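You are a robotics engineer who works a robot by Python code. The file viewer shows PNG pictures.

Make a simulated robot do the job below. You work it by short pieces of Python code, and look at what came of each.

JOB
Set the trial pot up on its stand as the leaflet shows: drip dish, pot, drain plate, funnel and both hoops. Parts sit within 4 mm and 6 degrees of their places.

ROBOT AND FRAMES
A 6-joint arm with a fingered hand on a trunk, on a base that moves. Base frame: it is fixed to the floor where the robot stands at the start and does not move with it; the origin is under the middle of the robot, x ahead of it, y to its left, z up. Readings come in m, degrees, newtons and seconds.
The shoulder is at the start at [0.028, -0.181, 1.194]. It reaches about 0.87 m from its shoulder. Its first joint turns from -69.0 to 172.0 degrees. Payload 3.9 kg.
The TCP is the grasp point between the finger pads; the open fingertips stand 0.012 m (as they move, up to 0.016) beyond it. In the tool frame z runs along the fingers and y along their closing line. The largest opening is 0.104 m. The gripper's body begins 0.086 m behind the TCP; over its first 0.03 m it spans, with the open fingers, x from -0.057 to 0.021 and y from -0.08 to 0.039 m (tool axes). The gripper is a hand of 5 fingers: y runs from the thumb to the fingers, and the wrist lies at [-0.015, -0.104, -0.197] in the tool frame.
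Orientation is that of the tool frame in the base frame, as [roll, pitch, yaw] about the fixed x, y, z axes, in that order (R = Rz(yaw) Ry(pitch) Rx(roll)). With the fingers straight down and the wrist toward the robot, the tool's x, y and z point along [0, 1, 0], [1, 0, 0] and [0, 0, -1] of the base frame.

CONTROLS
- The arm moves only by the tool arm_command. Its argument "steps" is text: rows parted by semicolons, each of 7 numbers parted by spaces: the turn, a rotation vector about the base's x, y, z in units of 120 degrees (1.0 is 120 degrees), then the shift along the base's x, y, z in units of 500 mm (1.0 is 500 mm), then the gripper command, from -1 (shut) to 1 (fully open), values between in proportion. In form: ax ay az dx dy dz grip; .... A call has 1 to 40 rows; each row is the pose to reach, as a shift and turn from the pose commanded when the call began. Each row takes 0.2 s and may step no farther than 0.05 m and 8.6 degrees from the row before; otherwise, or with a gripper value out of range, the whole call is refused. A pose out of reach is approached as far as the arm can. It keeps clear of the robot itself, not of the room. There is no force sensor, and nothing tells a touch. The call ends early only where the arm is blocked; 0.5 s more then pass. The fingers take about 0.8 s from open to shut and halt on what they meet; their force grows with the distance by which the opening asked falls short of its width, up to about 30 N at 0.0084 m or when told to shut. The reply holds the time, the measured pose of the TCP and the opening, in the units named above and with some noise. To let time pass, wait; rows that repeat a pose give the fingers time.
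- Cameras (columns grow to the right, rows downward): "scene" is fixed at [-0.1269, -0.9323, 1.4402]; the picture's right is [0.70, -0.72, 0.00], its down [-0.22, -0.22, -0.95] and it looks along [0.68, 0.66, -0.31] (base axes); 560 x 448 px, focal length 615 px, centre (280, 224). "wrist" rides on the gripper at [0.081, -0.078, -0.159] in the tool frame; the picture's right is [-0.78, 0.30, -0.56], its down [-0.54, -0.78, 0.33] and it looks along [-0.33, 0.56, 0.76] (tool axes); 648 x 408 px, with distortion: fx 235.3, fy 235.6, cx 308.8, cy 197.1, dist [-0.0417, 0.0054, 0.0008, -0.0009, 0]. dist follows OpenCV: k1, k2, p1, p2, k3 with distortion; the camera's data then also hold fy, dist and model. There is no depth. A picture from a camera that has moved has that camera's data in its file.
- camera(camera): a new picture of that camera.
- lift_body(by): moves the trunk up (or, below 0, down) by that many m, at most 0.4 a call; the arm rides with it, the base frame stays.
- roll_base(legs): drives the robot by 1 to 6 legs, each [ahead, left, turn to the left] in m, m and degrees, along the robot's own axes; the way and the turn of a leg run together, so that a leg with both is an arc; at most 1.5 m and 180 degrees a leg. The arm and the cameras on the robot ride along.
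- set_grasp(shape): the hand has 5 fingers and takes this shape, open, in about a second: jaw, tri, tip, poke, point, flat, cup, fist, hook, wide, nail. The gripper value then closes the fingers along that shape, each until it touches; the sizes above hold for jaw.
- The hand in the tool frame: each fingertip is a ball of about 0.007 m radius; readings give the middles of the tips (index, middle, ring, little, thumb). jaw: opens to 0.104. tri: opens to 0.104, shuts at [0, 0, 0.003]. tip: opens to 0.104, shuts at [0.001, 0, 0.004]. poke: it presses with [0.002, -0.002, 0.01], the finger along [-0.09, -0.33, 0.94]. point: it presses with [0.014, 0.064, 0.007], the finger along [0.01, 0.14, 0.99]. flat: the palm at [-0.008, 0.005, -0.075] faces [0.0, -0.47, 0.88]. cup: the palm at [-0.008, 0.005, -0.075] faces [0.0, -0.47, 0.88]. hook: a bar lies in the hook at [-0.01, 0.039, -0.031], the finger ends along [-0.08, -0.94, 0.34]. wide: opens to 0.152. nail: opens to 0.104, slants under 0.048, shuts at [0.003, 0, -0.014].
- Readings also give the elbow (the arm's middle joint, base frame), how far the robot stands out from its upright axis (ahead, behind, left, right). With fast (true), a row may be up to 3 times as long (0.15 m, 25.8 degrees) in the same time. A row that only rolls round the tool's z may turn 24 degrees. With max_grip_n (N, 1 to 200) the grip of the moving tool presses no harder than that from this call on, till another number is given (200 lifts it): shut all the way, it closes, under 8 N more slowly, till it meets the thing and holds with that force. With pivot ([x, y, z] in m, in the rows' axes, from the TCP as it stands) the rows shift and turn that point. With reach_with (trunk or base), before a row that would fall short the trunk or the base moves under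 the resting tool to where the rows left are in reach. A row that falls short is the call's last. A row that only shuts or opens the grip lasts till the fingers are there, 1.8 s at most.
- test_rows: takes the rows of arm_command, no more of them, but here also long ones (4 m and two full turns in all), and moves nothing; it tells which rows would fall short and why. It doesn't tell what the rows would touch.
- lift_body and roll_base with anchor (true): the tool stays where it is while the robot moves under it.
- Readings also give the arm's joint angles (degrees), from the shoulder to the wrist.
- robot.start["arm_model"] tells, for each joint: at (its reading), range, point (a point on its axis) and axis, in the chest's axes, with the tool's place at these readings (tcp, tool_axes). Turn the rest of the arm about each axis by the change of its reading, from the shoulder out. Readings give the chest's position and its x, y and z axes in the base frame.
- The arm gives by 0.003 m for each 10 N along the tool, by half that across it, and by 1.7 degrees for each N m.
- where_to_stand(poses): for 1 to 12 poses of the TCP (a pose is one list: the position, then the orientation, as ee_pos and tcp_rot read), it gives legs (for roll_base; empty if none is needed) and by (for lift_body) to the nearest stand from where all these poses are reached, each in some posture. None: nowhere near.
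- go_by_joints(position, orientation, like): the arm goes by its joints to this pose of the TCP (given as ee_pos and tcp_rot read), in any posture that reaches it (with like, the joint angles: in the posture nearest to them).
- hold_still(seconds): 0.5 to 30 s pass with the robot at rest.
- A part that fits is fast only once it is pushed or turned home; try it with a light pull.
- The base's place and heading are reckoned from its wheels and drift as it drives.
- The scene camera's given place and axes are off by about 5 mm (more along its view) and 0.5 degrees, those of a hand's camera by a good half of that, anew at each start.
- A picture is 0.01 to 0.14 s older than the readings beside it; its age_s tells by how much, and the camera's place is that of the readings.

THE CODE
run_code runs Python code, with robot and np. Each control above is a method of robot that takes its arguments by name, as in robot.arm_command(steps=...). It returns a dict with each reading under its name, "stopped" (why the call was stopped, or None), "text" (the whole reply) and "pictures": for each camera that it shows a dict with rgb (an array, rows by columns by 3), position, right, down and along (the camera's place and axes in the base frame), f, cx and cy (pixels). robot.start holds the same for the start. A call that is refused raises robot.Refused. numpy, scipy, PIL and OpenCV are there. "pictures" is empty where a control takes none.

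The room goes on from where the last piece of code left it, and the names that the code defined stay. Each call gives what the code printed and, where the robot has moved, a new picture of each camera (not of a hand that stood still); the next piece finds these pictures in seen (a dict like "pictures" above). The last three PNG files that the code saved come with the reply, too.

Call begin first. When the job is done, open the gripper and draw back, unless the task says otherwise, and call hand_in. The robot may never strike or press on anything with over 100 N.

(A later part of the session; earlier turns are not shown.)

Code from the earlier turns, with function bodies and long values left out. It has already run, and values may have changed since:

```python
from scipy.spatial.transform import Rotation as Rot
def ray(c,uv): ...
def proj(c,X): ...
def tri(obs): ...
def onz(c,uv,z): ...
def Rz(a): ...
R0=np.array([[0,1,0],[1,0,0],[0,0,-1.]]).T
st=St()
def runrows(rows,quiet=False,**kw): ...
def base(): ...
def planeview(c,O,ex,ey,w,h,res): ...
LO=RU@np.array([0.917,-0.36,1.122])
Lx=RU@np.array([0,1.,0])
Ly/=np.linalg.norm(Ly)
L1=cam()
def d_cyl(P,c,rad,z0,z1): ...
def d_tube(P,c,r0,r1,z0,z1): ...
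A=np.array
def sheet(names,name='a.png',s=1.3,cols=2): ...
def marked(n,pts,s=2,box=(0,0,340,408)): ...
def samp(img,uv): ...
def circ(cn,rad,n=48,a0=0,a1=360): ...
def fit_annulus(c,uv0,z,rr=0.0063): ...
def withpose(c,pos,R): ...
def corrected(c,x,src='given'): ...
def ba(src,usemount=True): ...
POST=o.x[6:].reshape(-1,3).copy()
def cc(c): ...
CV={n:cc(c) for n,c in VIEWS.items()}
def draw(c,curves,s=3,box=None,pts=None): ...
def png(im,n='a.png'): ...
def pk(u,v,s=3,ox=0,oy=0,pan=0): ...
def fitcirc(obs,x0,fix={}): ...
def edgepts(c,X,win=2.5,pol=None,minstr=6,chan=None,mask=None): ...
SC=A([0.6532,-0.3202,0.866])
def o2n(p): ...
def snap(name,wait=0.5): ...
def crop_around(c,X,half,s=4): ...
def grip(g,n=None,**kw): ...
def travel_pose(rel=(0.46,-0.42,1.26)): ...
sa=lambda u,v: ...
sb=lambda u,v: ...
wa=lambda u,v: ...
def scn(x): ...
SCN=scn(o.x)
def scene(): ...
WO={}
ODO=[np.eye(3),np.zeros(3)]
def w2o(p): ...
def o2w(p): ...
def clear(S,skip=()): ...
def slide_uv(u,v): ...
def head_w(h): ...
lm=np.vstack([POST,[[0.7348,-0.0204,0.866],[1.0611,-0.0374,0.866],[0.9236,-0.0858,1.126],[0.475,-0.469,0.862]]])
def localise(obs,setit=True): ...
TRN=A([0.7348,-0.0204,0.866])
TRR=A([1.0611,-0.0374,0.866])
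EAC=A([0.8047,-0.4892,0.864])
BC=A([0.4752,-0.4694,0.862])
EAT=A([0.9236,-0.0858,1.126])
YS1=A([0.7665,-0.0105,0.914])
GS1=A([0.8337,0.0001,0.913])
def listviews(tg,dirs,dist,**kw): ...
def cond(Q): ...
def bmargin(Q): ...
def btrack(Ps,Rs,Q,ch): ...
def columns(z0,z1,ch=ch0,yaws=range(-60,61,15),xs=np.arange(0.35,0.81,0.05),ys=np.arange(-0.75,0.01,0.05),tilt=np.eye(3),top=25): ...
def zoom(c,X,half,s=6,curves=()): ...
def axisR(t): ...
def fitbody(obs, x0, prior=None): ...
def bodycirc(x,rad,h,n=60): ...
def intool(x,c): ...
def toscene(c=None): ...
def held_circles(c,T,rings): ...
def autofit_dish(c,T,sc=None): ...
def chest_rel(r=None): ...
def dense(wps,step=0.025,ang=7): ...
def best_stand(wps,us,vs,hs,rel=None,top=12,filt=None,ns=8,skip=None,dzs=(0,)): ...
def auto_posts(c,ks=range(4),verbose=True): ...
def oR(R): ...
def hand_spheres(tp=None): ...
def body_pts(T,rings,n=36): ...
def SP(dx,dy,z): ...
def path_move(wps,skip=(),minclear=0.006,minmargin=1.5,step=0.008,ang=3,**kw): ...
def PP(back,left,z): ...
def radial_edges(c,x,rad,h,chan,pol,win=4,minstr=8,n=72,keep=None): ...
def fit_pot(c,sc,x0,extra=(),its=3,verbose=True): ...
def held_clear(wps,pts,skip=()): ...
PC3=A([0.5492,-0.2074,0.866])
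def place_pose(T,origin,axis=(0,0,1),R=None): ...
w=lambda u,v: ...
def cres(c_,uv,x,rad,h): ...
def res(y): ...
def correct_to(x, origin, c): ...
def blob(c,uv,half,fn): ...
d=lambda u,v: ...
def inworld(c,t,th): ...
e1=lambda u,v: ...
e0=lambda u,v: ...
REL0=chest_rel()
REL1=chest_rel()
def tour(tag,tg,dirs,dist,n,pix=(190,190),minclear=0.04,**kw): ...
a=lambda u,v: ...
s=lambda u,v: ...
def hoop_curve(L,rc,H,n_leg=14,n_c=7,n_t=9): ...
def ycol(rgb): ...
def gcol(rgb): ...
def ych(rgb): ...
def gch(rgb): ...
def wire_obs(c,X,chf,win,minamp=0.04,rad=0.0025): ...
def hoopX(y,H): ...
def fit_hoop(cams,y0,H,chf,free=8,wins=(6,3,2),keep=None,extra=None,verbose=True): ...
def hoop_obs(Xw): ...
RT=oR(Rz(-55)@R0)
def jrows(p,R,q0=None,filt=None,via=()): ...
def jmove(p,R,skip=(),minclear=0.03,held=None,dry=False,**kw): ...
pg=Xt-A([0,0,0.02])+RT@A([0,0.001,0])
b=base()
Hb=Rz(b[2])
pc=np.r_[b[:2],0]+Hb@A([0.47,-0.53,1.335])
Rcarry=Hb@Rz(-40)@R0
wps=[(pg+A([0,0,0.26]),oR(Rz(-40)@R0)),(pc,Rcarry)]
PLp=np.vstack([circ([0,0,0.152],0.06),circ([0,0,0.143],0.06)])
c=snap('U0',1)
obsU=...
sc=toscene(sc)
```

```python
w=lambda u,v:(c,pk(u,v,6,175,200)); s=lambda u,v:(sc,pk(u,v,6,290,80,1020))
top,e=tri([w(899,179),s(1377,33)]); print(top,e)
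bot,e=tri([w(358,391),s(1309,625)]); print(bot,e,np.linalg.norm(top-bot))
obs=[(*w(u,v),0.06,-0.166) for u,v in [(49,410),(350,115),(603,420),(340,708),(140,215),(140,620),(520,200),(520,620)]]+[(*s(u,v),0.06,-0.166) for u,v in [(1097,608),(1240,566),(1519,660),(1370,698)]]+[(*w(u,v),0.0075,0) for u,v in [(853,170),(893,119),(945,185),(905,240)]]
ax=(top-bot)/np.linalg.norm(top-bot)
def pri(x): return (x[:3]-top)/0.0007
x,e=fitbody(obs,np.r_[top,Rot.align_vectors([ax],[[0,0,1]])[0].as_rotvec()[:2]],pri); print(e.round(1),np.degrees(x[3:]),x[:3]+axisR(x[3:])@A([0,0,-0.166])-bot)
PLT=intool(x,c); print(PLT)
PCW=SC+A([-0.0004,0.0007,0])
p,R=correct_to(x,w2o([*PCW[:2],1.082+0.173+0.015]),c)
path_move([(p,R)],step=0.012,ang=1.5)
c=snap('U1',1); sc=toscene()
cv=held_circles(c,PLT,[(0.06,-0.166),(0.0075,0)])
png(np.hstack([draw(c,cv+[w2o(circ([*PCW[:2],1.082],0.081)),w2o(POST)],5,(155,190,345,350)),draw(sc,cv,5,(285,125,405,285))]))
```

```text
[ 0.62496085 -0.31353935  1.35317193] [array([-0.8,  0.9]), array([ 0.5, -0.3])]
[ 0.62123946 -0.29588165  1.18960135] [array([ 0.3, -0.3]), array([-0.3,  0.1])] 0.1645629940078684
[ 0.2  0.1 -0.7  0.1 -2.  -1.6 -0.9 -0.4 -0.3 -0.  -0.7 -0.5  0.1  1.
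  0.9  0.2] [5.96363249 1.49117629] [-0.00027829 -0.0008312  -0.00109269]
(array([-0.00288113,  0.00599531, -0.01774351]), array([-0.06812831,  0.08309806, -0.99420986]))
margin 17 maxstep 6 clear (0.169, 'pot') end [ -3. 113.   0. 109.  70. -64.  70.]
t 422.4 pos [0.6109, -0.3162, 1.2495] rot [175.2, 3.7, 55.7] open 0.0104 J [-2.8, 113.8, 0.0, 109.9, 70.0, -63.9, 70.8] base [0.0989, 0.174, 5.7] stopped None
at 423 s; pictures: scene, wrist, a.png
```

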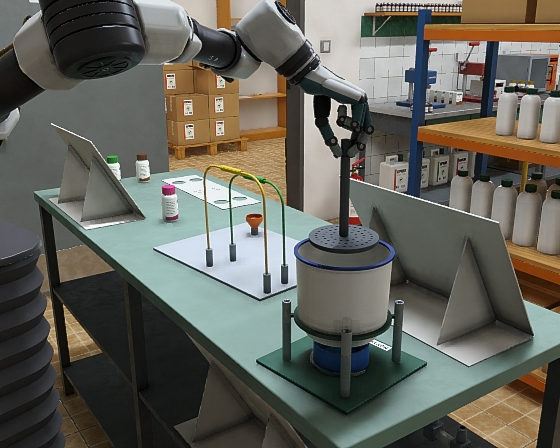

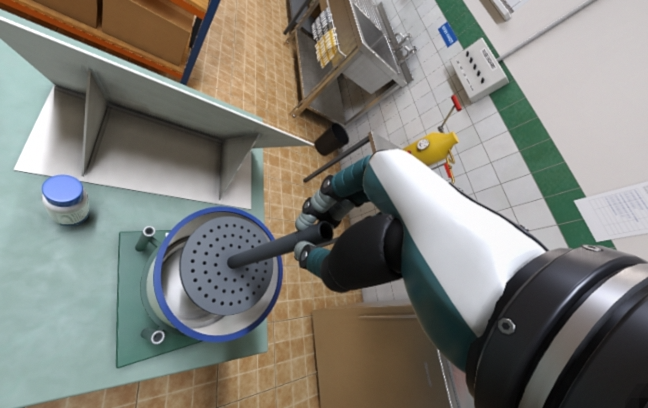

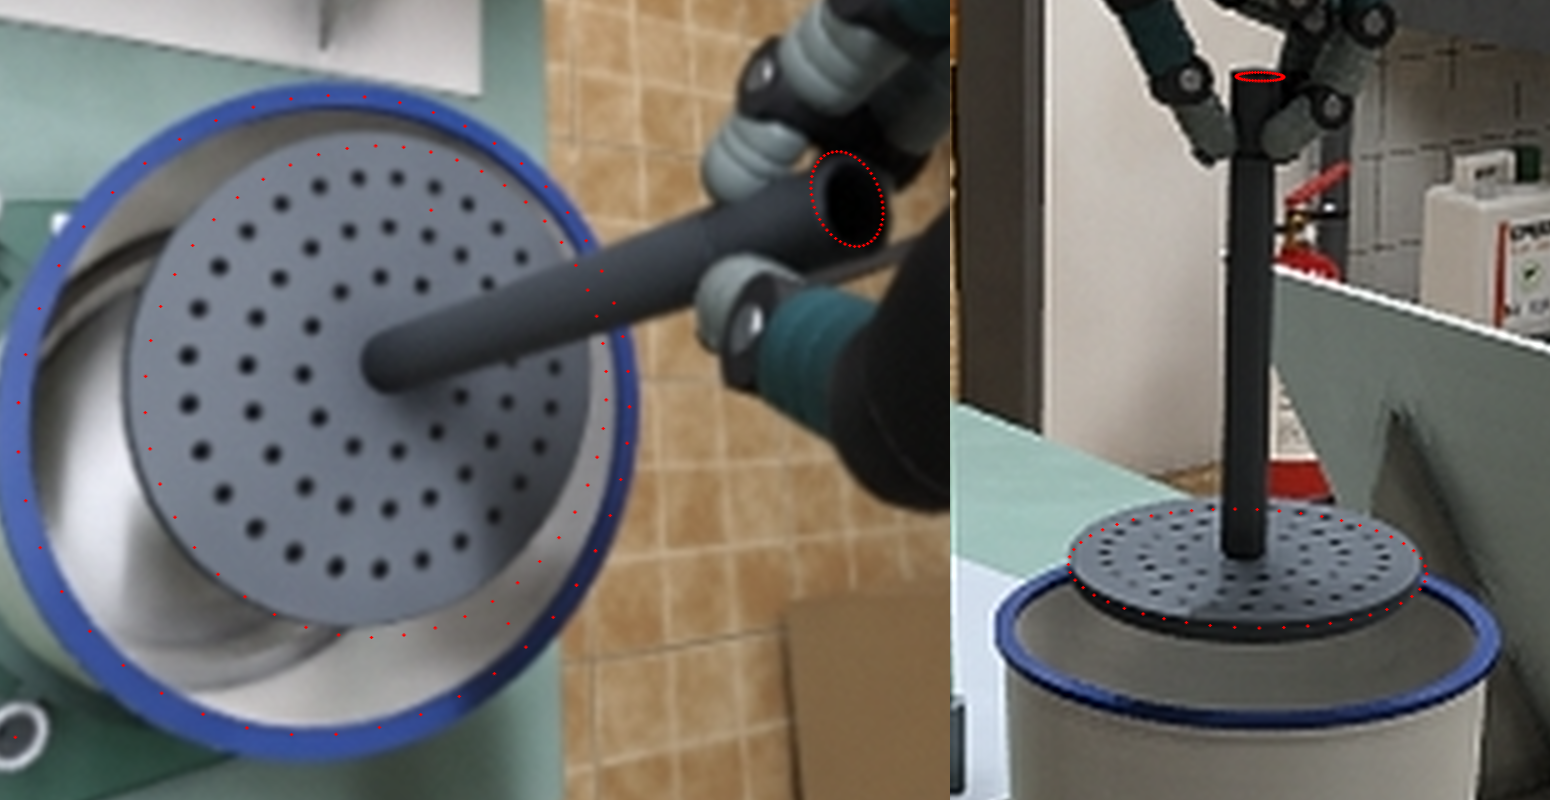

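```python
w=lambda u,v:(c,pk(u,v,5,155,190)); s=lambda u,v:(sc,pk(u,v,5,285,125,950))
top,e=tri([w(851,199),s(1257,73)]); print(o2w(top)-PCW,e)
bot,e=tri([w(387,363),s(1244,553)]); print(o2w(bot)-PCW,e,np.linalg.norm(top-bot))
ob=auto_posts(c,[2,3]); 
def x_from(top,bot):
    ax=(top-bot)/np.linalg.norm(top-bot); return np.r_[top,Rot.align_vectors([ax],[[0,0,1]])[0].as_rotvec()[:2]]
x=x_from(top,bot); PLT=intool(x,c)
d=w2o(PCW)-bot; d[2]=0
path_move([(st.p+d,st.R),(st.p+d+A([0,0,0.992-bot[2]]),st.R)],step=0.008)
c=snap('U2',1); sc=toscene()
cv=held_circles(c,PLT,[(0.06,-0.166),(0.0075,0)])
png(np.hstack([draw(c,cv+[w2o(circ([*PCW[:2],1.082],0.081)),w2o(POST),w2o(circ([*PCW[:2],0.964],0.066))],4,(125,140,375,380)),draw(sc,cv,6,(285,155,405,315))]))
```

```text
[-0.00100916 -0.00044302  0.4034439 ] [array([-0.1,  0.1]), array([ 0.1, -0. ])]
[0.00304116 0.00385592 0.2385432 ] [array([ 0.2, -0.3]), array([-0.2,  0.1])] 0.16500644321471708
2 [-0.  -0.6] 155
3 [0.4 0.2] 160
margin 32 maxstep 3 clear (0.074, 'pot') end [-11.  97.   0. 112.  50. -65.  75.]
t 427.1 pos [0.6071, -0.3192, 1.1384] rot [175.3, 3.7, 55.9] open 0.0113 J [-10.2, 97.6, 0.0, 112.4, 50.2, -65.4, 75.5] base [0.0989, 0.174, 5.7] stopped None
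at 428 s; pictures: scene, wrist, a.png
```

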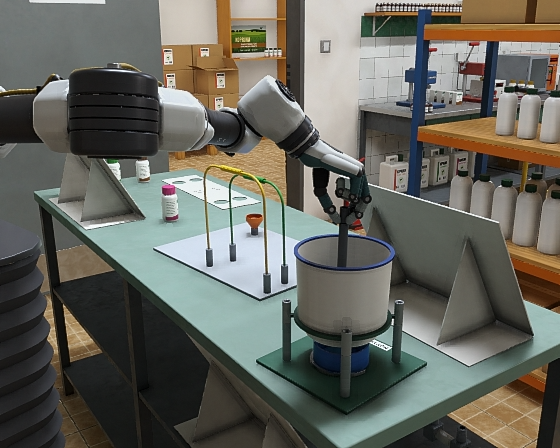

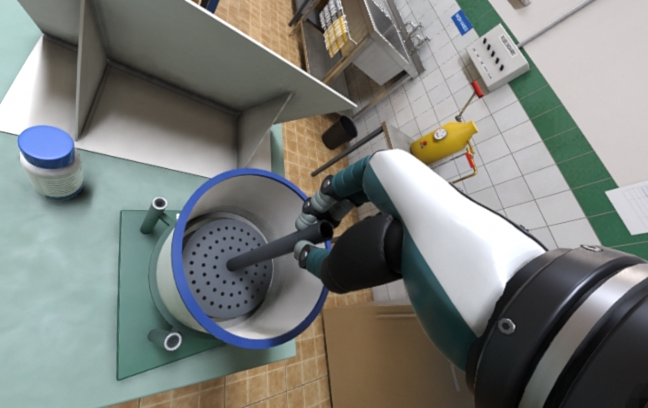

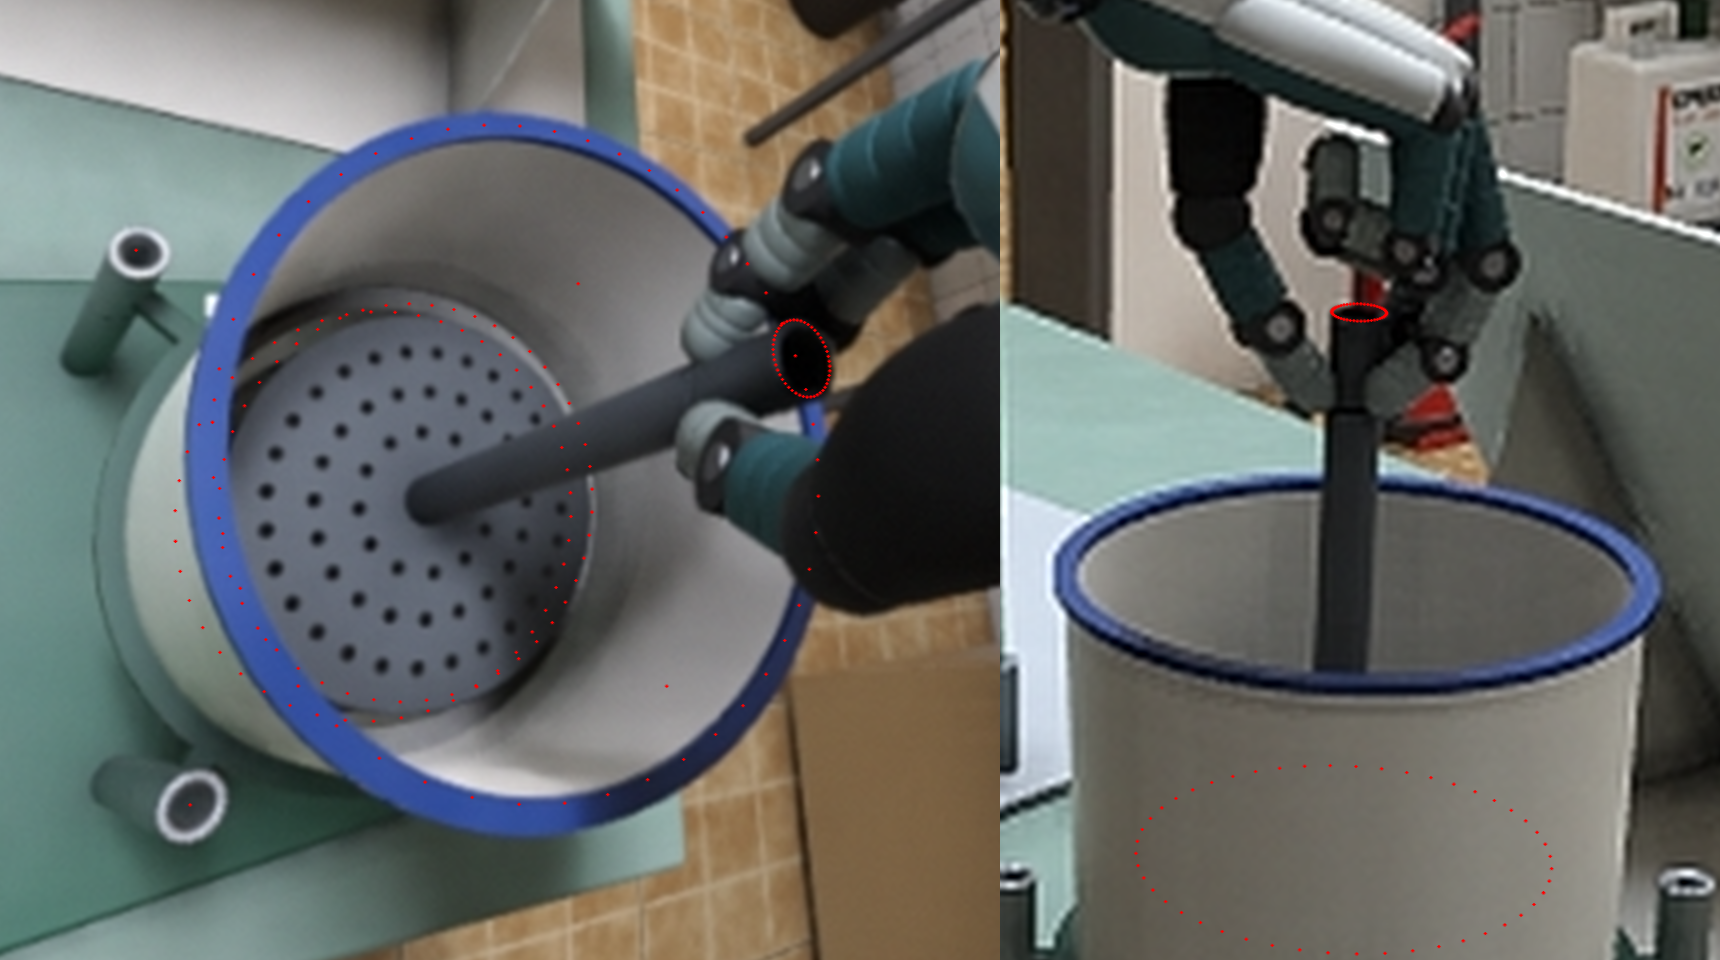

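```python
def tube_bot(c,uv,T=None):
    T=T or PLT; top=c['ee']+c['Rt']@T[0]; b_=onz(c,uv,top[2]-0.1655); return top,b_
top,bot=tube_bot(c,pk(428,500,4,125,140)); print(o2w(top)-PCW,o2w(bot)-PCW)
d=w2o(PCW)-bot; d[2]=0; d*=0.7
path_move([(st.p+d,st.R),(st.p+d+A([0,0,0.957-bot[2]]),st.R)],step=0.004)
c=snap('U3',0.5); sc=toscene()
cv=held_circles(c,PLT,[(0.0075,0)])
png(np.hstack([draw(c,cv+[w2o(circ([*PCW[:2],0.957],0.06)),w2o(POST)],4,(125,140,375,380)),draw(sc,cv,6,(285,155,405,315))]))
```

```text
[-0.00471169 -0.00341981  0.2923439 ] [-0.00405927  0.00177508  0.1268439 ]
margin 33 maxstep 3 clear (0.056, 'pot') end [-19. 100.   0. 110.  47. -58.  81.]
t 430.6 pos [0.6107, -0.321, 1.104] rot [175.3, 3.7, 55.9] open 0.0113 J [-18.4, 100.0, 0.0, 110.9, 46.6, -58.9, 81.6] base [0.0989, 0.174, 5.7] stopped None
at 431 s; pictures: scene, wrist, a.png
```

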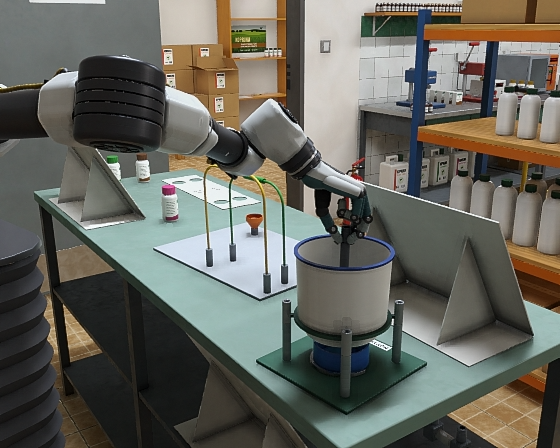

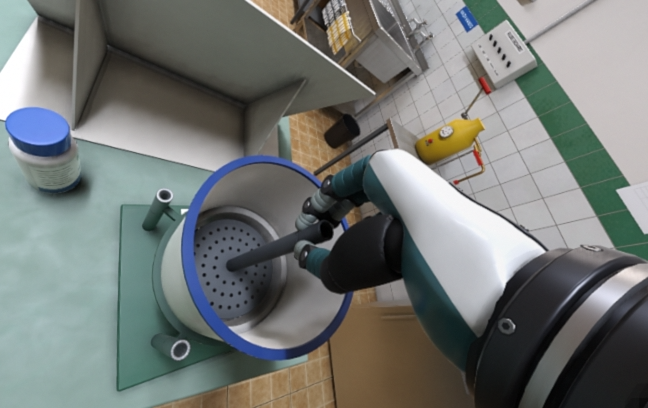

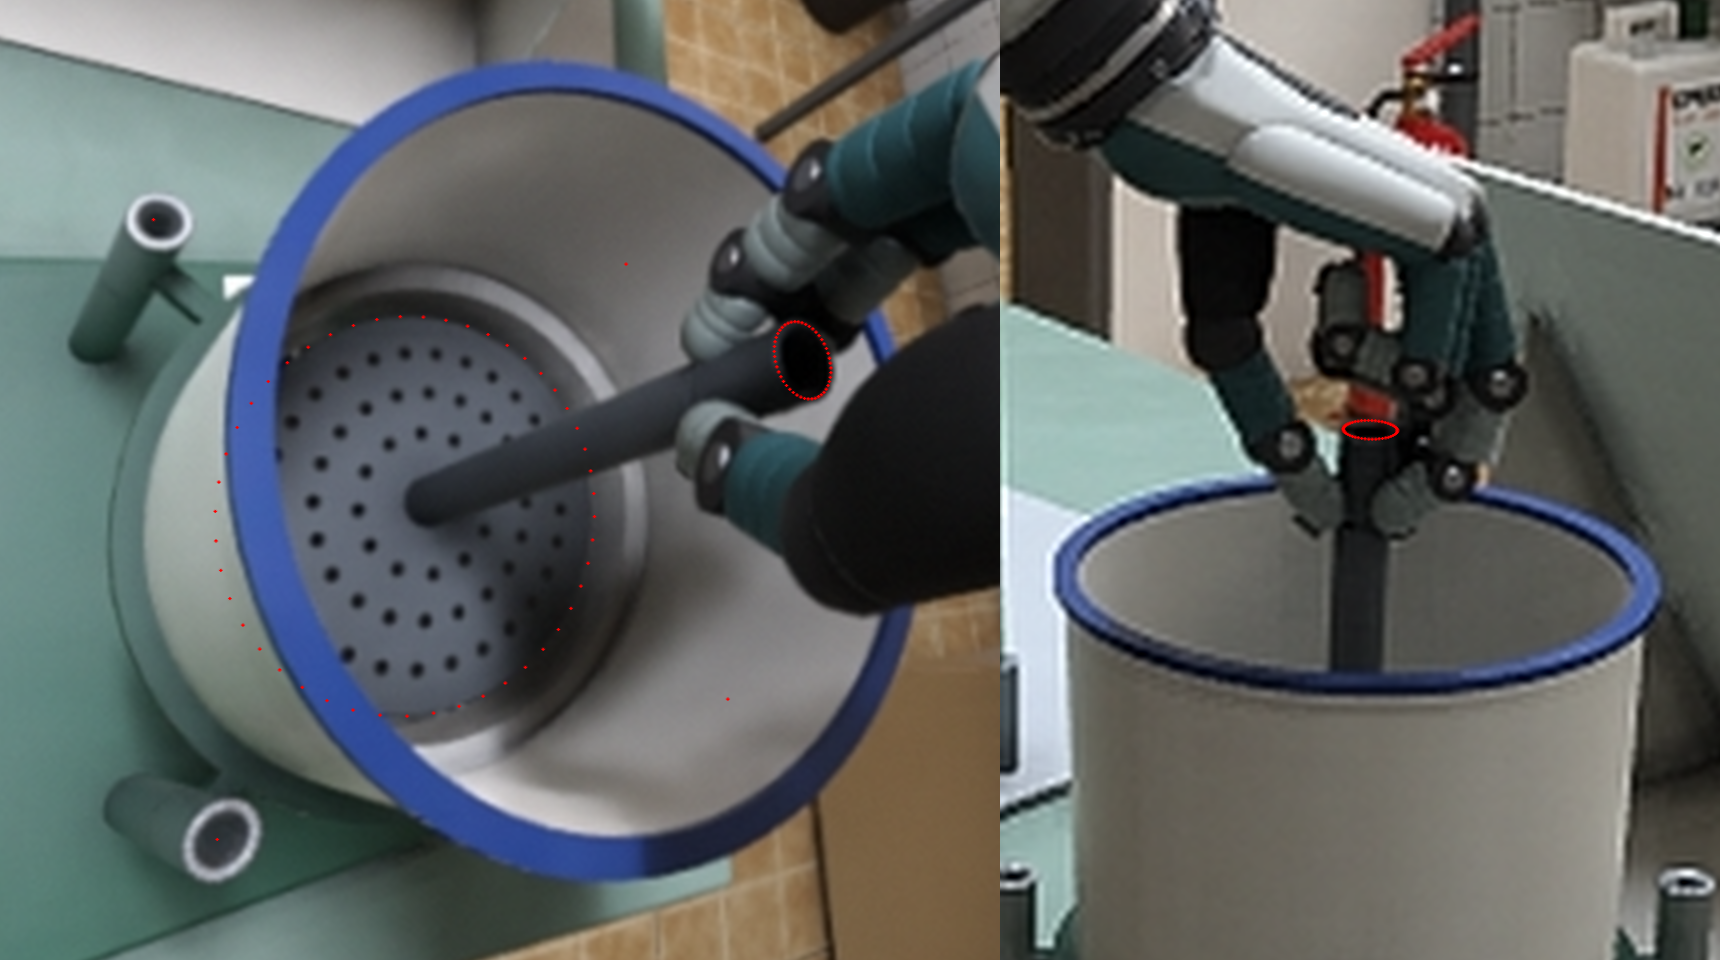

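```python
top,bot=tube_bot(c,pk(428,500,4,125,140)); print(o2w(top)-PCW,o2w(bot)-PCW)
db=w2o(PCW)-bot; db[2]=0; dt=w2o(PCW)-top; dt[2]=0
p0=st.p.copy()
path_move([(p0+db+A([0,0,0.9445-bot[2]]),st.R),(p0+db+A([0,0,0.9405-bot[2]]),st.R)],step=0.003)
c1=snap('U4',0.5); s1=toscene()
path_move([(p0+dt*0.8+A([0,0,0.9395-bot[2]]),st.R)],step=0.002)
c2=snap('U5',0.5); s2=toscene()
png(np.hstack([draw(c_,held_circles(c_,PLT,[(0.0075,0)])+[w2o(circ([*PCW[:2],0.942],0.06))],4,(175,170,375,350)) for c_ in (c1,c2)]))
png(np.hstack([draw(s_,held_circles(c_,PLT,[(0.0075,0)]),8,(305,195,385,275)) for s_,c_ in ((s1,c1),(s2,c2))]),'b.png')
```

```text
[-0.00077132 -0.00525378  0.2578439 ] [0.00021679 0.00026029 0.0923439 ]
margin 34 maxstep 3 clear (0.046, 'pot') end [-23. 101.   0. 109.  45. -55.  85.]
t 432.7 pos [0.6109, -0.3202, 1.0903] rot [175.0, 3.8, 55.9] open 0.0116 J [-21.7, 100.7, 0.0, 110.2, 44.5, -56.4, 84.3] base [0.0989, 0.174, 5.7] stopped None
margin 34 maxstep 2 clear (0.043, 'pot') end [-24. 102.   0. 110.  45. -54.  86.]
t 434.2 pos [0.6107, -0.3168, 1.0897] rot [174.9, 3.8, 55.8] open 0.0122 J [-22.6, 101.9, 0.0, 110.5, 44.4, -56.1, 85.9] base [0.0988, 0.1739, 5.7] stopped None
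at 435 s; pictures: scene, wrist, a.png, b.png
```

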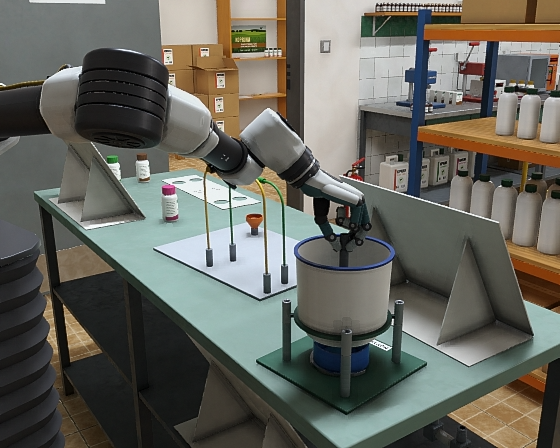

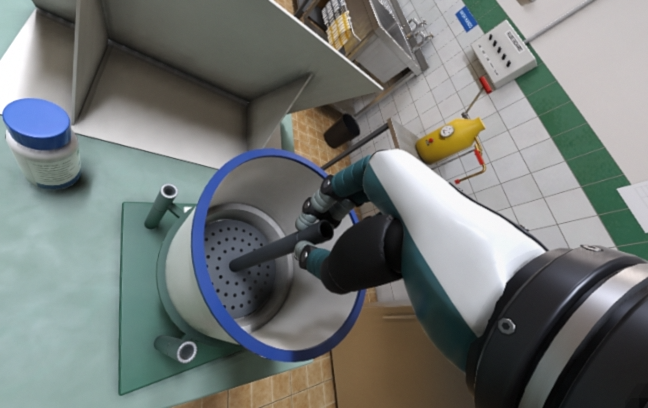

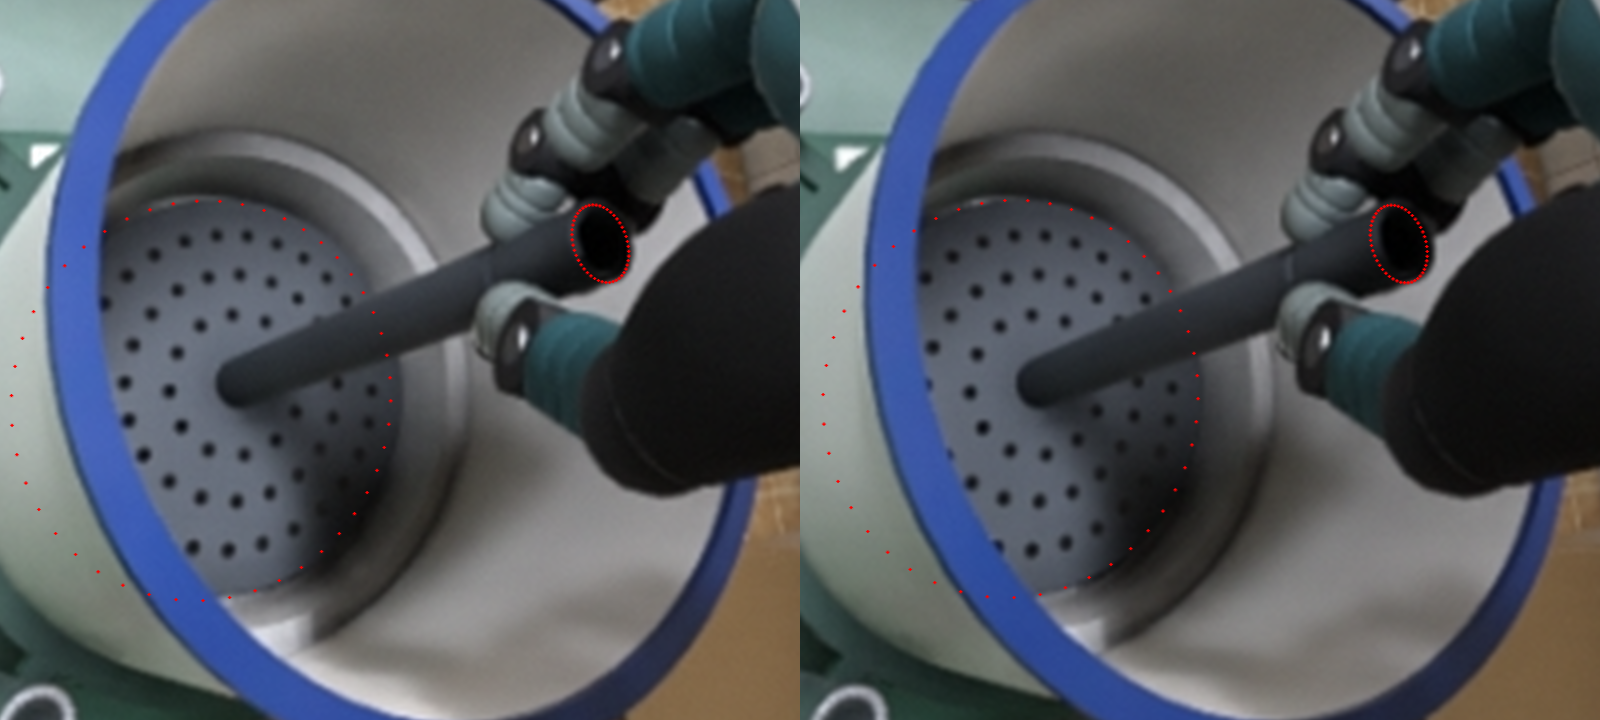

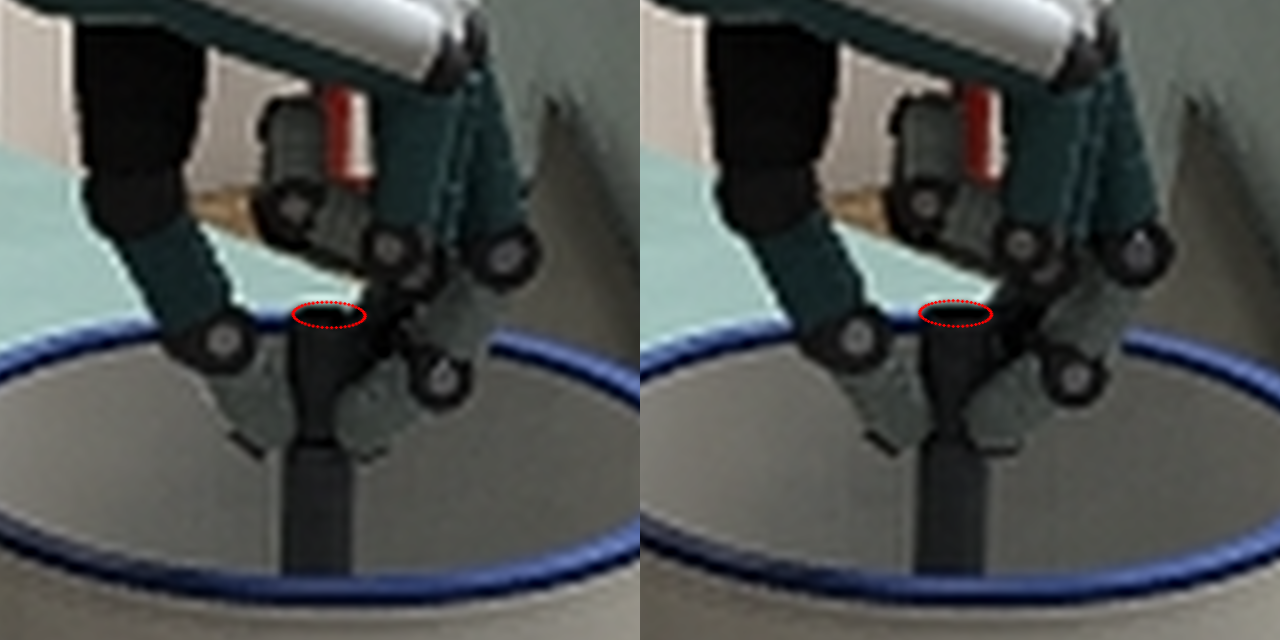

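```python
print(st.p)
path_move([(st.p+A([0,0,0.002]),st.R)],step=0.002)
runrows([(st.p,st.R,g) for g in np.linspace(-0.85,-0.15,10)])
path_move([(st.p+A([0,0,0.07]),st.R)],step=0.008)
WO['tube']=lambda P:d_cyl(P,PCW,0.008,0.94,1.11)
snap('U6')
nv=tour('V',w2o([*SC[:2],1.06]),[(0,80),(0,62),(-60,65),(50,65),(-100,70)],0.32,3,pix=(190,200),minclear=0.035)
ob=[]
for n in ['U6']+nv: ob+=auto_posts(CV[n])
TT=[*PCW[:2],1.109]
png(np.hstack([draw(CV[n],[w2o(circ(TT,0.0075,12)),w2o(circ([*PCW[:2],0.943],0.06)),w2o(POST)],2.2,(70,70,320,330)) for n in nv]))
zs=[zoom(CV[n],w2o(TT),20,10,[circ(w2o(TT),0.0075,12)]) for n in ['U6']+nv]; print([z_[1] for z_ in zs]); png(np.hstack([z_[0] for z_ in zs]),'b.png')
```

```text
[ 0.61106917 -0.31602818  1.08627383]
margin 34 maxstep 2 clear (0.045, 'pot') end [-24. 102.   0. 110.  45. -55.  86.]
t 435.3 pos [0.6111, -0.3176, 1.0893] rot [175.0, 3.8, 55.8] open 0.0122 J [-22.5, 101.9, 0.0, 110.6, 44.5, -56.2, 85.8] base [0.0989, 0.174, 5.7] stopped None
t 438.3 pos [0.6111, -0.317, 1.0865] rot [175.3, 3.7, 55.9] open 0.0447 J [-22.7, 101.8, 0.0, 110.6, 44.5, -56.0, 85.9] base [0.0989, 0.174, 5.7] stopped None
margin 32 maxstep 3 clear (0.036, 'pot') end [-10. 102.   0. 112.  54. -64.  76.]
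t 441.1 pos [0.6119, -0.3168, 1.1577] rot [175.3, 3.7, 55.9] open 0.0447 J [-10.3, 101.9, 0.0, 111.9, 53.9, -63.8, 76.3] base [0.0989, 0.174, 5.7] stopped None
V0 -60 65
V1 0 80
V2 -100 70
0 [ -8.3 -10.3] 46
1 [-30.6 -13.3] 37
2 [ 0.8 -0.4] 154
3 [0.4 0.3] 137
0 [-4.   4.1] 52
1 [-23.5 -64.1] 51
2 [ 0.6 -0.7] 171
3 [ 0.7 -0.1] 200
0 [0.3 0.6] 84
1 [-21.4 -18.7] 54
2 [0.5 3.3] 61
3 [0.5 0.7] 68
0 [1.7 0.3] 53
1 [-63.    4.9] 60
2 [ 1.2 -0.7] 213
3 [1.9 0.4] 146
[(256, 229), (189, 175), (168, 173), (187, 182)]
at 448 s; pictures: scene, wrist, a.png, b.png
```

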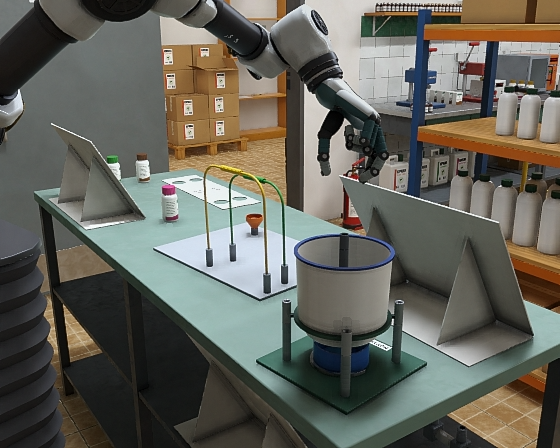

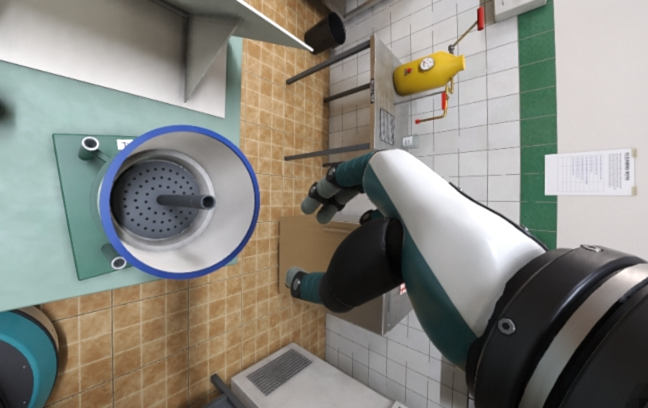

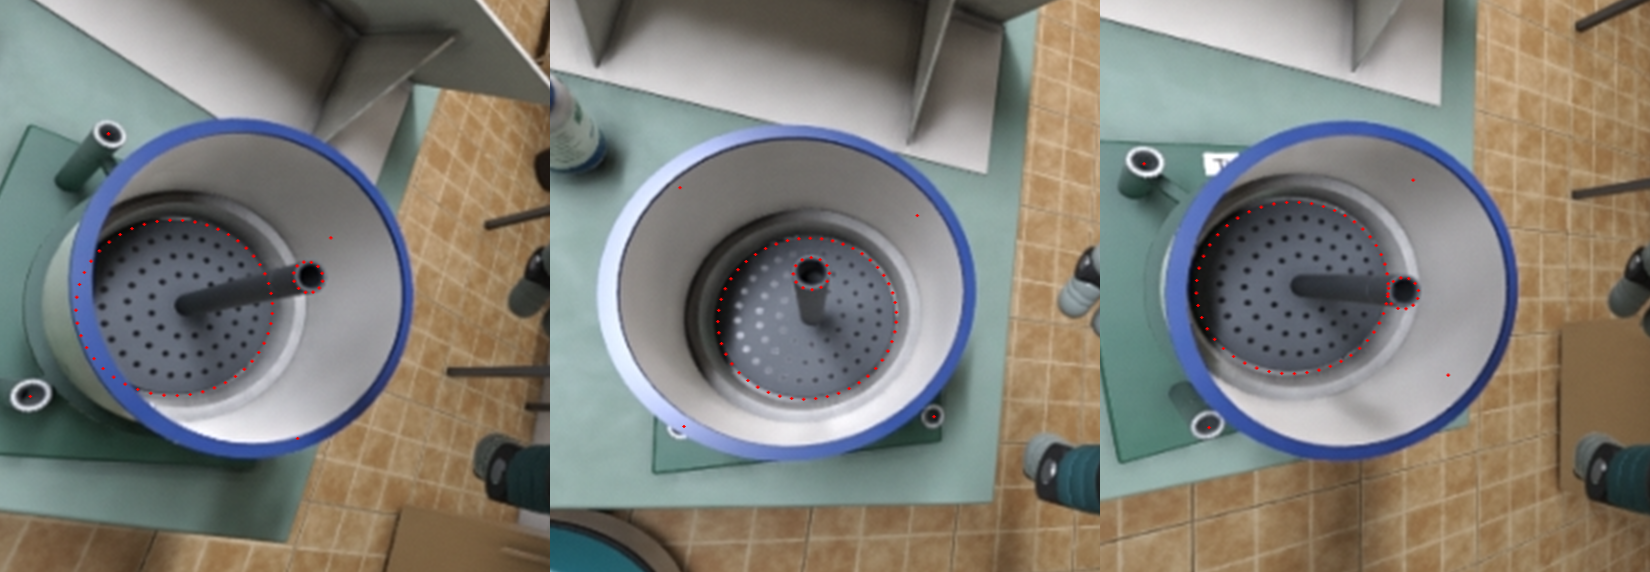

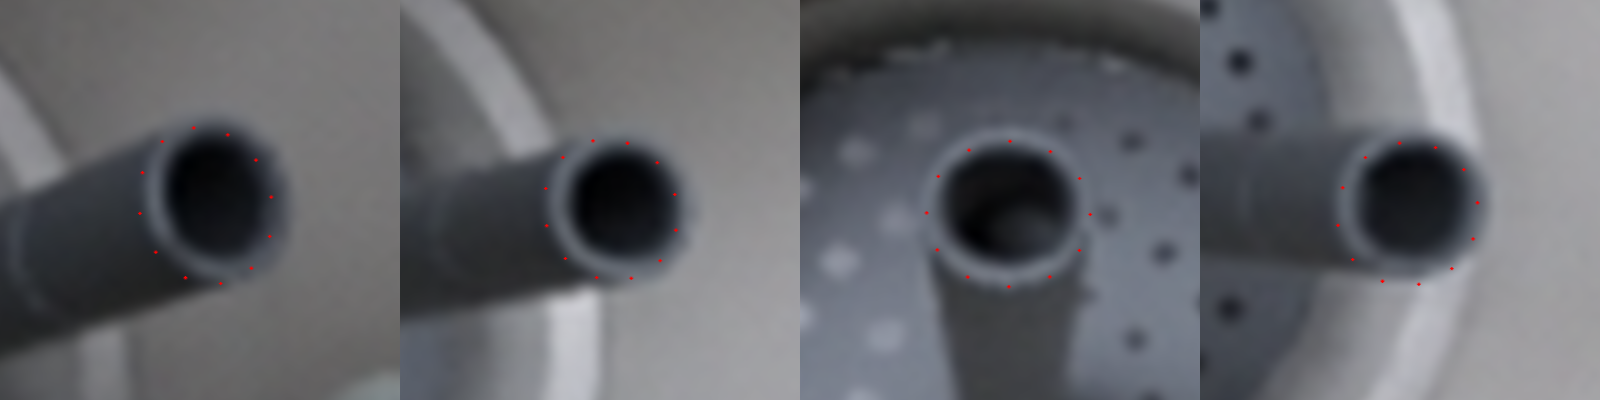

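```python
localise(ob+obsU[2:3]+obsU[6:7])
X,e=tri([(CV[n],pk(u,v,10,*z_[1],400*k)) for k,(n,z_,(u,v)) in enumerate(zip(['U6']+nv,zs,[(216,198),(622,206),(1008,204),(1414,203)]))]); TT=o2w(X); print(TT-SC,TT,e)
sc=toscene(); print(proj(sc,X))
ODO_U=[ODO[0].copy(),ODO[1].copy()]
png(np.hstack([draw(CV['T3'],[],8,(55,265,155,355)),draw(CV['H0'],[],12,(290,80,350,140))]))
png(np.hstack([draw(sc,[],20,(238,205,273,240)),draw(CV['C0'],[],20,(275,50,310,85))]),'b.png')
png(planeview(L1,LO+0.0*Lx+0.16*Ly,Lx,Ly,0.11,0.14,0.00015),'c.png')
```

```text
odo [-0.0486 -0.0218 -0.0004] 1.93 res [-0.3  0.1  0.3 -0.5 -0.6 -0.3 -0.  -0.  -0.6  0.4  0.6  0.8  1.1 -0.9
 -0.3  0.6 -0.2]
[-0.00053418  0.00059823  0.2442709 ] [ 0.65266582 -0.31960177  1.1102709 ] [array([-0.2, -0.3]), array([-0.1, -0.3]), array([0.3, 0.1]), array([0.1, 0.5])]
[[343.86865183 233.04574935]]
at 448 s; pictures: a.png, b.png, c.png
```

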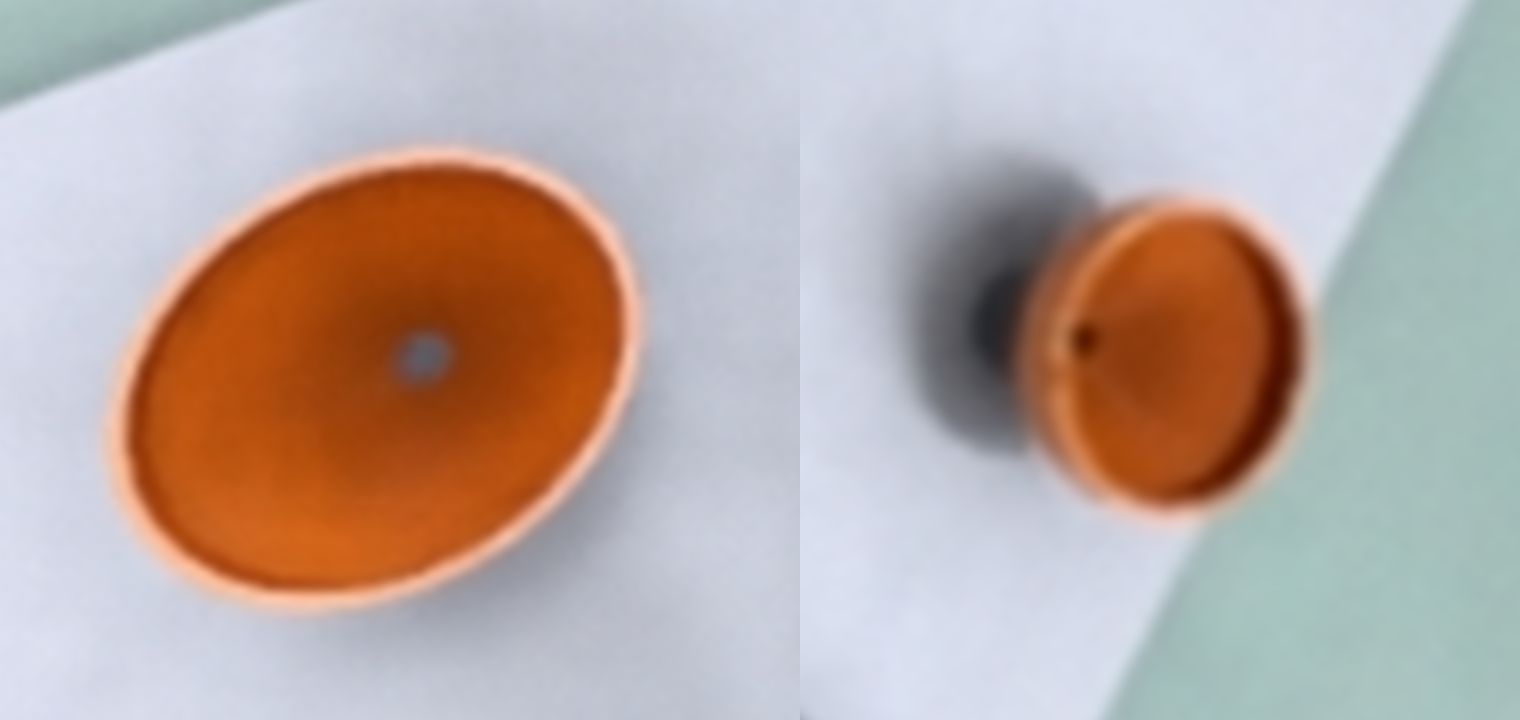

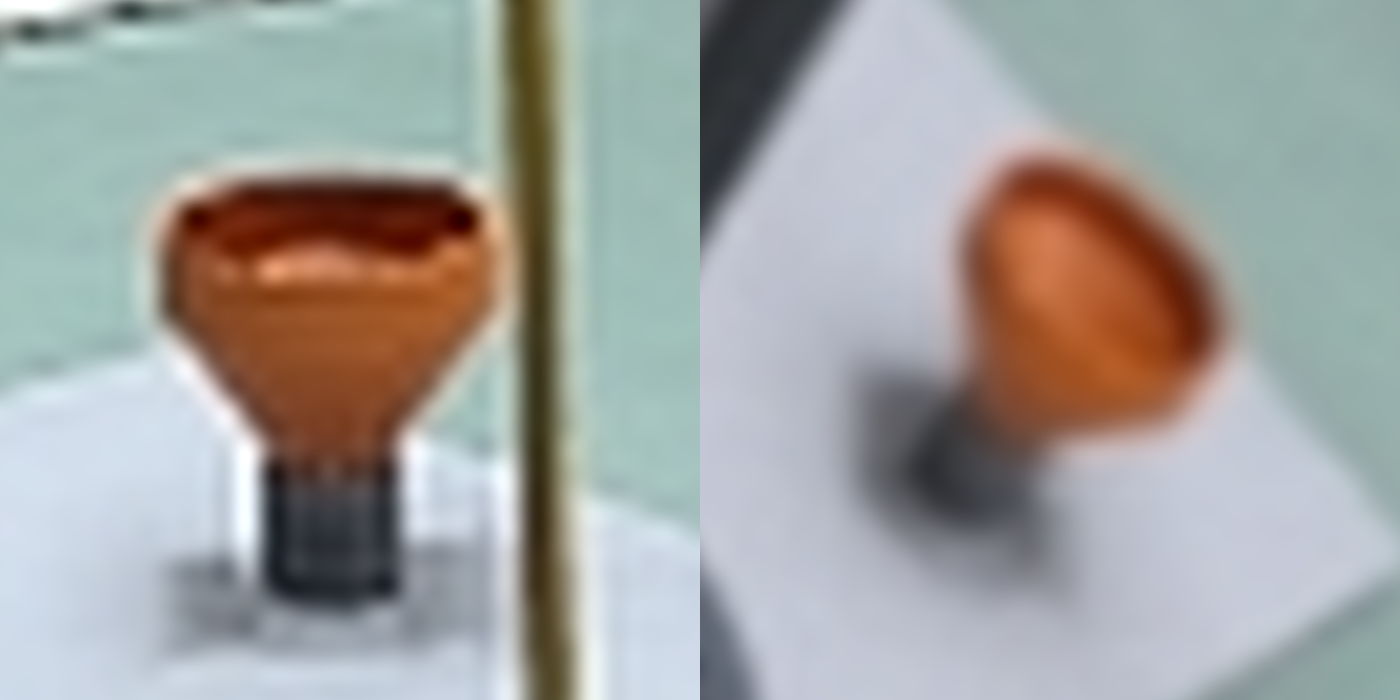

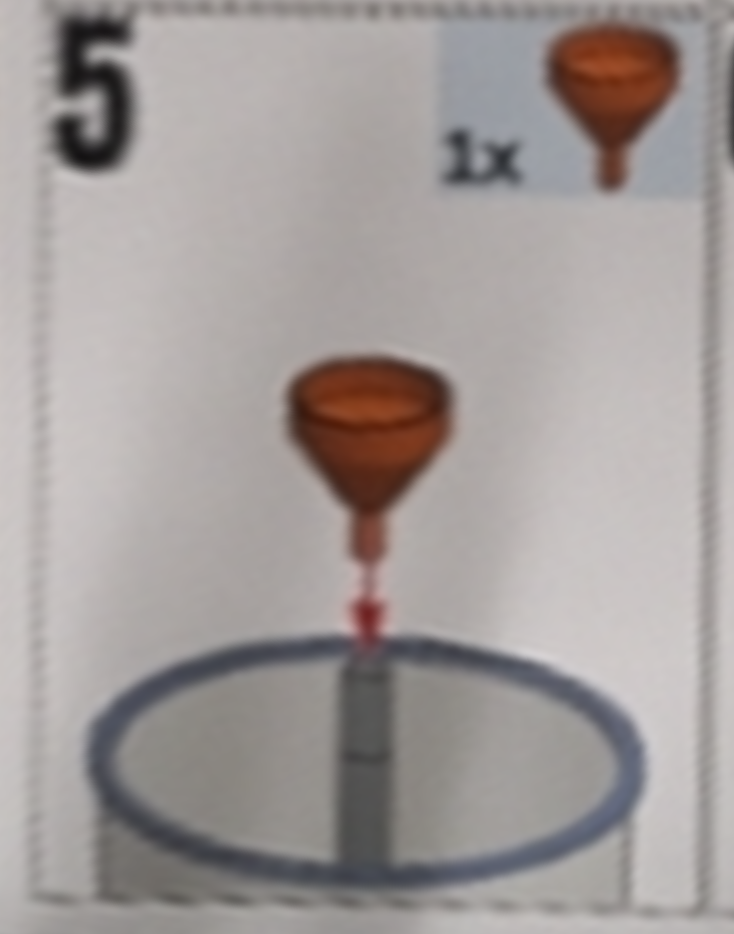

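```python
t3=inworld(CV['T3'],[-0.0529,-0.0226,-0.0001],1.32); hh=inworld(CV['H0'],[-0.0529,-0.0226,-0.0001],1.32); t0=inworld(CV['T0'],[-0.0529,-0.0226,-0.0001],1.32)
a=lambda u,v:(t3,pk(u,v,8,55,265)); b=lambda u,v:(hh,pk(u,v,12,290,80,800)); s=lambda u,v:(SCN,pk(u,v,20,238,205))
f=fitcirc([a(117,430),a(440,155),a(635,320),a(305,603),a(210,248),a(540,515),a(580,208),a(160,545),b(1062,350),b(1185,203),b(1312,350),b(1170,512),s(165,232),s(497,232),s(330,172),s(330,276)],[1.03,0.317,0.925,0.023]); print(f)
FUN=f[0][:3].copy()
print('hole',tri([a(424,357),b(1085,340)]))
for nm,uv in dict(collar_bot=(160,290),socket_top=(262,462),socket_bot=(262,590)).items():
    o_,v_=ray(*s(*uv)); t_=((FUN-o_)[:2]@v_[:2])/(v_[:2]@v_[:2]); Xp=o_+v_*t_; print(nm,Xp[2].round(4),np.linalg.norm((Xp-FUN)[:2]).round(4))
WO['funnel']=lambda P:d_cyl(P,FUN,0.025,0.85,FUN[2])
for nm,rel in [('high',REL1),('low',REL0)]:
  for hd in [-40,-20,0]:
    Rg=Rz(hd)@R0; print(nm,'hd',hd)
    _=best_stand([(FUN+A([0,0,0.2]),Rg),(FUN,Rg)],[0.18,0.22],[0.2,0.25,0.3],range(20,91,5),rel=rel,filt=lambda q:q[1]>80 and q[4]>0,skip=('funnel','bench'),ns=6,top=2)
```

```text
(array([1.02423388, 0.31017354, 0.92395192, 0.02429899]), np.float64(0.4236390235908905))
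hole (array([1.02441563, 0.31015848, 0.89211703]), [array([-0.5,  0.3]), array([-0.1,  0.2])])
collar_bot 0.9134 0.0233
socket_top 0.887 0.0092
socket_bot 0.8674 0.0097
high hd -40
high hd -20
high hd 0
[ 0.22  0.25 65.    0.  ] m1 c0.037 [-12  97   0  96  58 -68  82] [-65 116   0  83  45 -28 128] (0.016, 'green')
low hd -40
[ 0.18  0.3  65.    0.  ] m29 c0.057 [-11 117   0  82  82 -86 102] [-35 111   0  85  74 -66 121] (0.029, 'yellow')
[ 0.18  0.25 70.    0.  ] m28 c0.057 [-14 117   0  76  84 -86 102] [-38 112   0  80  79 -65 120] (0.031, 'yellow')
low hd -20
[ 0.18  0.3  60.    0.  ] m27 c0.067 [-12 120   0  86  82 -71  88] [-37 113   0  89  66 -53 109] (0.02, 'yellow')
[ 0.18  0.25 65.    0.  ] m27 c0.066 [-14 120   0  81  84 -72  88] [-38 114   0  84  70 -53 109] (0.02, 'yellow')
low hd 0
[ 0.22  0.3  55.    0.  ] m26 c0.070 [ -8 121   0  97  82 -61  76] [-33 112   0  98  55 -45 100] (0.008, 'green')
[ 0.22  0.25 60.    0.  ] m26 c0.070 [ -9 121   0  94  82 -62  77] [-34 113   0  95  58 -46 101] (0.007, 'green')
at 448 s; pictures: none, as the robot has not moved
```

```python
for hd in [-50,-65]:
  for dz in [0,0.04]:
    Rg=Rz(hd)@R0; print('hd',hd,'dz',dz)
    _=best_stand([(FUN+A([0,0,0.22]),Rg),(FUN,Rg)],[0.19,0.22],[0.28,0.31],range(40,76,5),rel=REL0,filt=lambda q:q[1]>80 and q[4]>0,skip=('funnel','bench'),ns=8,top=5,dzs=(dz,))
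```

```text
hd -50 dz 0
[ 0.22  0.28 65.    0.  ] m21 c0.073 [-15 126   0  83  93 -89 114] [-40 120   0  88  84 -68 133] (0.061, 'yellow')
[ 0.22  0.31 65.    0.  ] m19 c0.051 [ -6 118   0  88  85 -96 114] [-30 109   0  93  74 -77 132] (0.037, 'yellow')
[ 0.19  0.28 70.    0.  ] m19 c0.045 [ -8 116   0  77  83 -96 108] [-33 107   0  82  76 -75 127] (0.029, 'yellow')
[ 0.22  0.31 60.    0.  ] m16 c0.082 [-18 131   0  85  97 -85 114] [-42 125   0  90  86 -65 134] (0.072, 'yellow')
[ 0.19  0.31 60.    0.  ] m15 c0.076 [-23 132   0  76 100 -81 108] [-47 127   0  82  91 -60 128] (0.074, 'yellow')
hd -50 dz 0.04
[1.9e-01 3.1e-01 6.5e+01 4.0e-02] m20 c0.061 [-13 117   0  83  84 -90 113] [-46 117   0  83  83 -62 131] (0.075, 'yellow')
[2.2e-01 3.1e-01 6.5e+01 4.0e-02] m19 c0.051 [ -7 113   0  91  80 -96 117] [-40 113   0  91  76 -68 136] (0.069, 'yellow')
[1.9e-01 2.8e-01 7.0e+01 4.0e-02] m20 c0.045 [ -8 111   0  80  78 -95 112] [-44 111   0  80  81 -65 130] (0.063, 'yellow')
[2.2e-01 3.1e-01 6.0e+01 4.0e-02] m16 c0.080 [-20 128   0  88  93 -83 118] [-50 127   0  88  86 -59 137] (0.094, 'yellow')
[1.9e-01 2.8e-01 6.5e+01 4.0e-02] m12 c0.068 [-23 125   0  78  93 -83 112] [-54 125   0  78  92 -57 130] (0.086, 'yellow')
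hd -65 dz 0
[ 0.19  0.28 70.    0.  ] m19 c0.059 [-21 124   0  67  97 -96 117] [-45 118   0  73  97 -72 133] (0.07, 'yellow')
[ 0.22  0.31 65.    0.  ] m18 c0.070 [-16 126   0  80  97 -97 123] [-40 120   0  85  92 -74 140] (0.076, 'yellow')
[ 0.22  0.28 65.    0.  ] m15 c0.074 [-24 132   0  73 105 -92 121] [-48 128   0  79 102 -69 138] (0.088, 'yellow')
[ 0.22  0.28 70.    0.  ] m14 c0.058 [ -13  121    0   77   93 -101  123] [-37 114   0  83  90 -78 140] (0.06, 'yellow')
[ 0.19  0.31 70.    0.  ] m13 c0.044 [ -10  116    0   73   87 -102  118] [-34 108   0  79  84 -80 134] (0.043, 'yellow')
hd -65 dz 0.04
[2.2e-01 3.1e-01 6.5e+01 4.0e-02] m17 c0.070 [-17 122   0  83  94 -95 127] [-49 123   0  83  95 -67 142] (0.104, 'yellow')
[1.9e-01 3.1e-01 7.0e+01 4.0e-02] m14 c0.044 [ -10  112    0   76   83 -101  121] [-46 112   0  77  90 -70 137] (0.08, 'yellow')
[2.2e-01 2.8e-01 6.5e+01 4.0e-02] m10 c0.071 [-26 130   0  77 103 -89 125] [-56 130   0  77 105 -63 139] (0.111, 'yellow')
[1.9e-01 3.1e-01 6.5e+01 4.0e-02] m10 c0.064 [-24 125   0  73  98 -90 121] [-56 126   0  73 103 -63 134] (0.107, 'yellow')
[2.2e-01 3.1e-01 6.0e+01 4.0e-02] m10 c0.075 [-28 135   0  79 106 -86 125] [-56 134   0  79 105 -61 139] (0.118, 'yellow')
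at 448 s; pictures: none, as the robot has not moved
```

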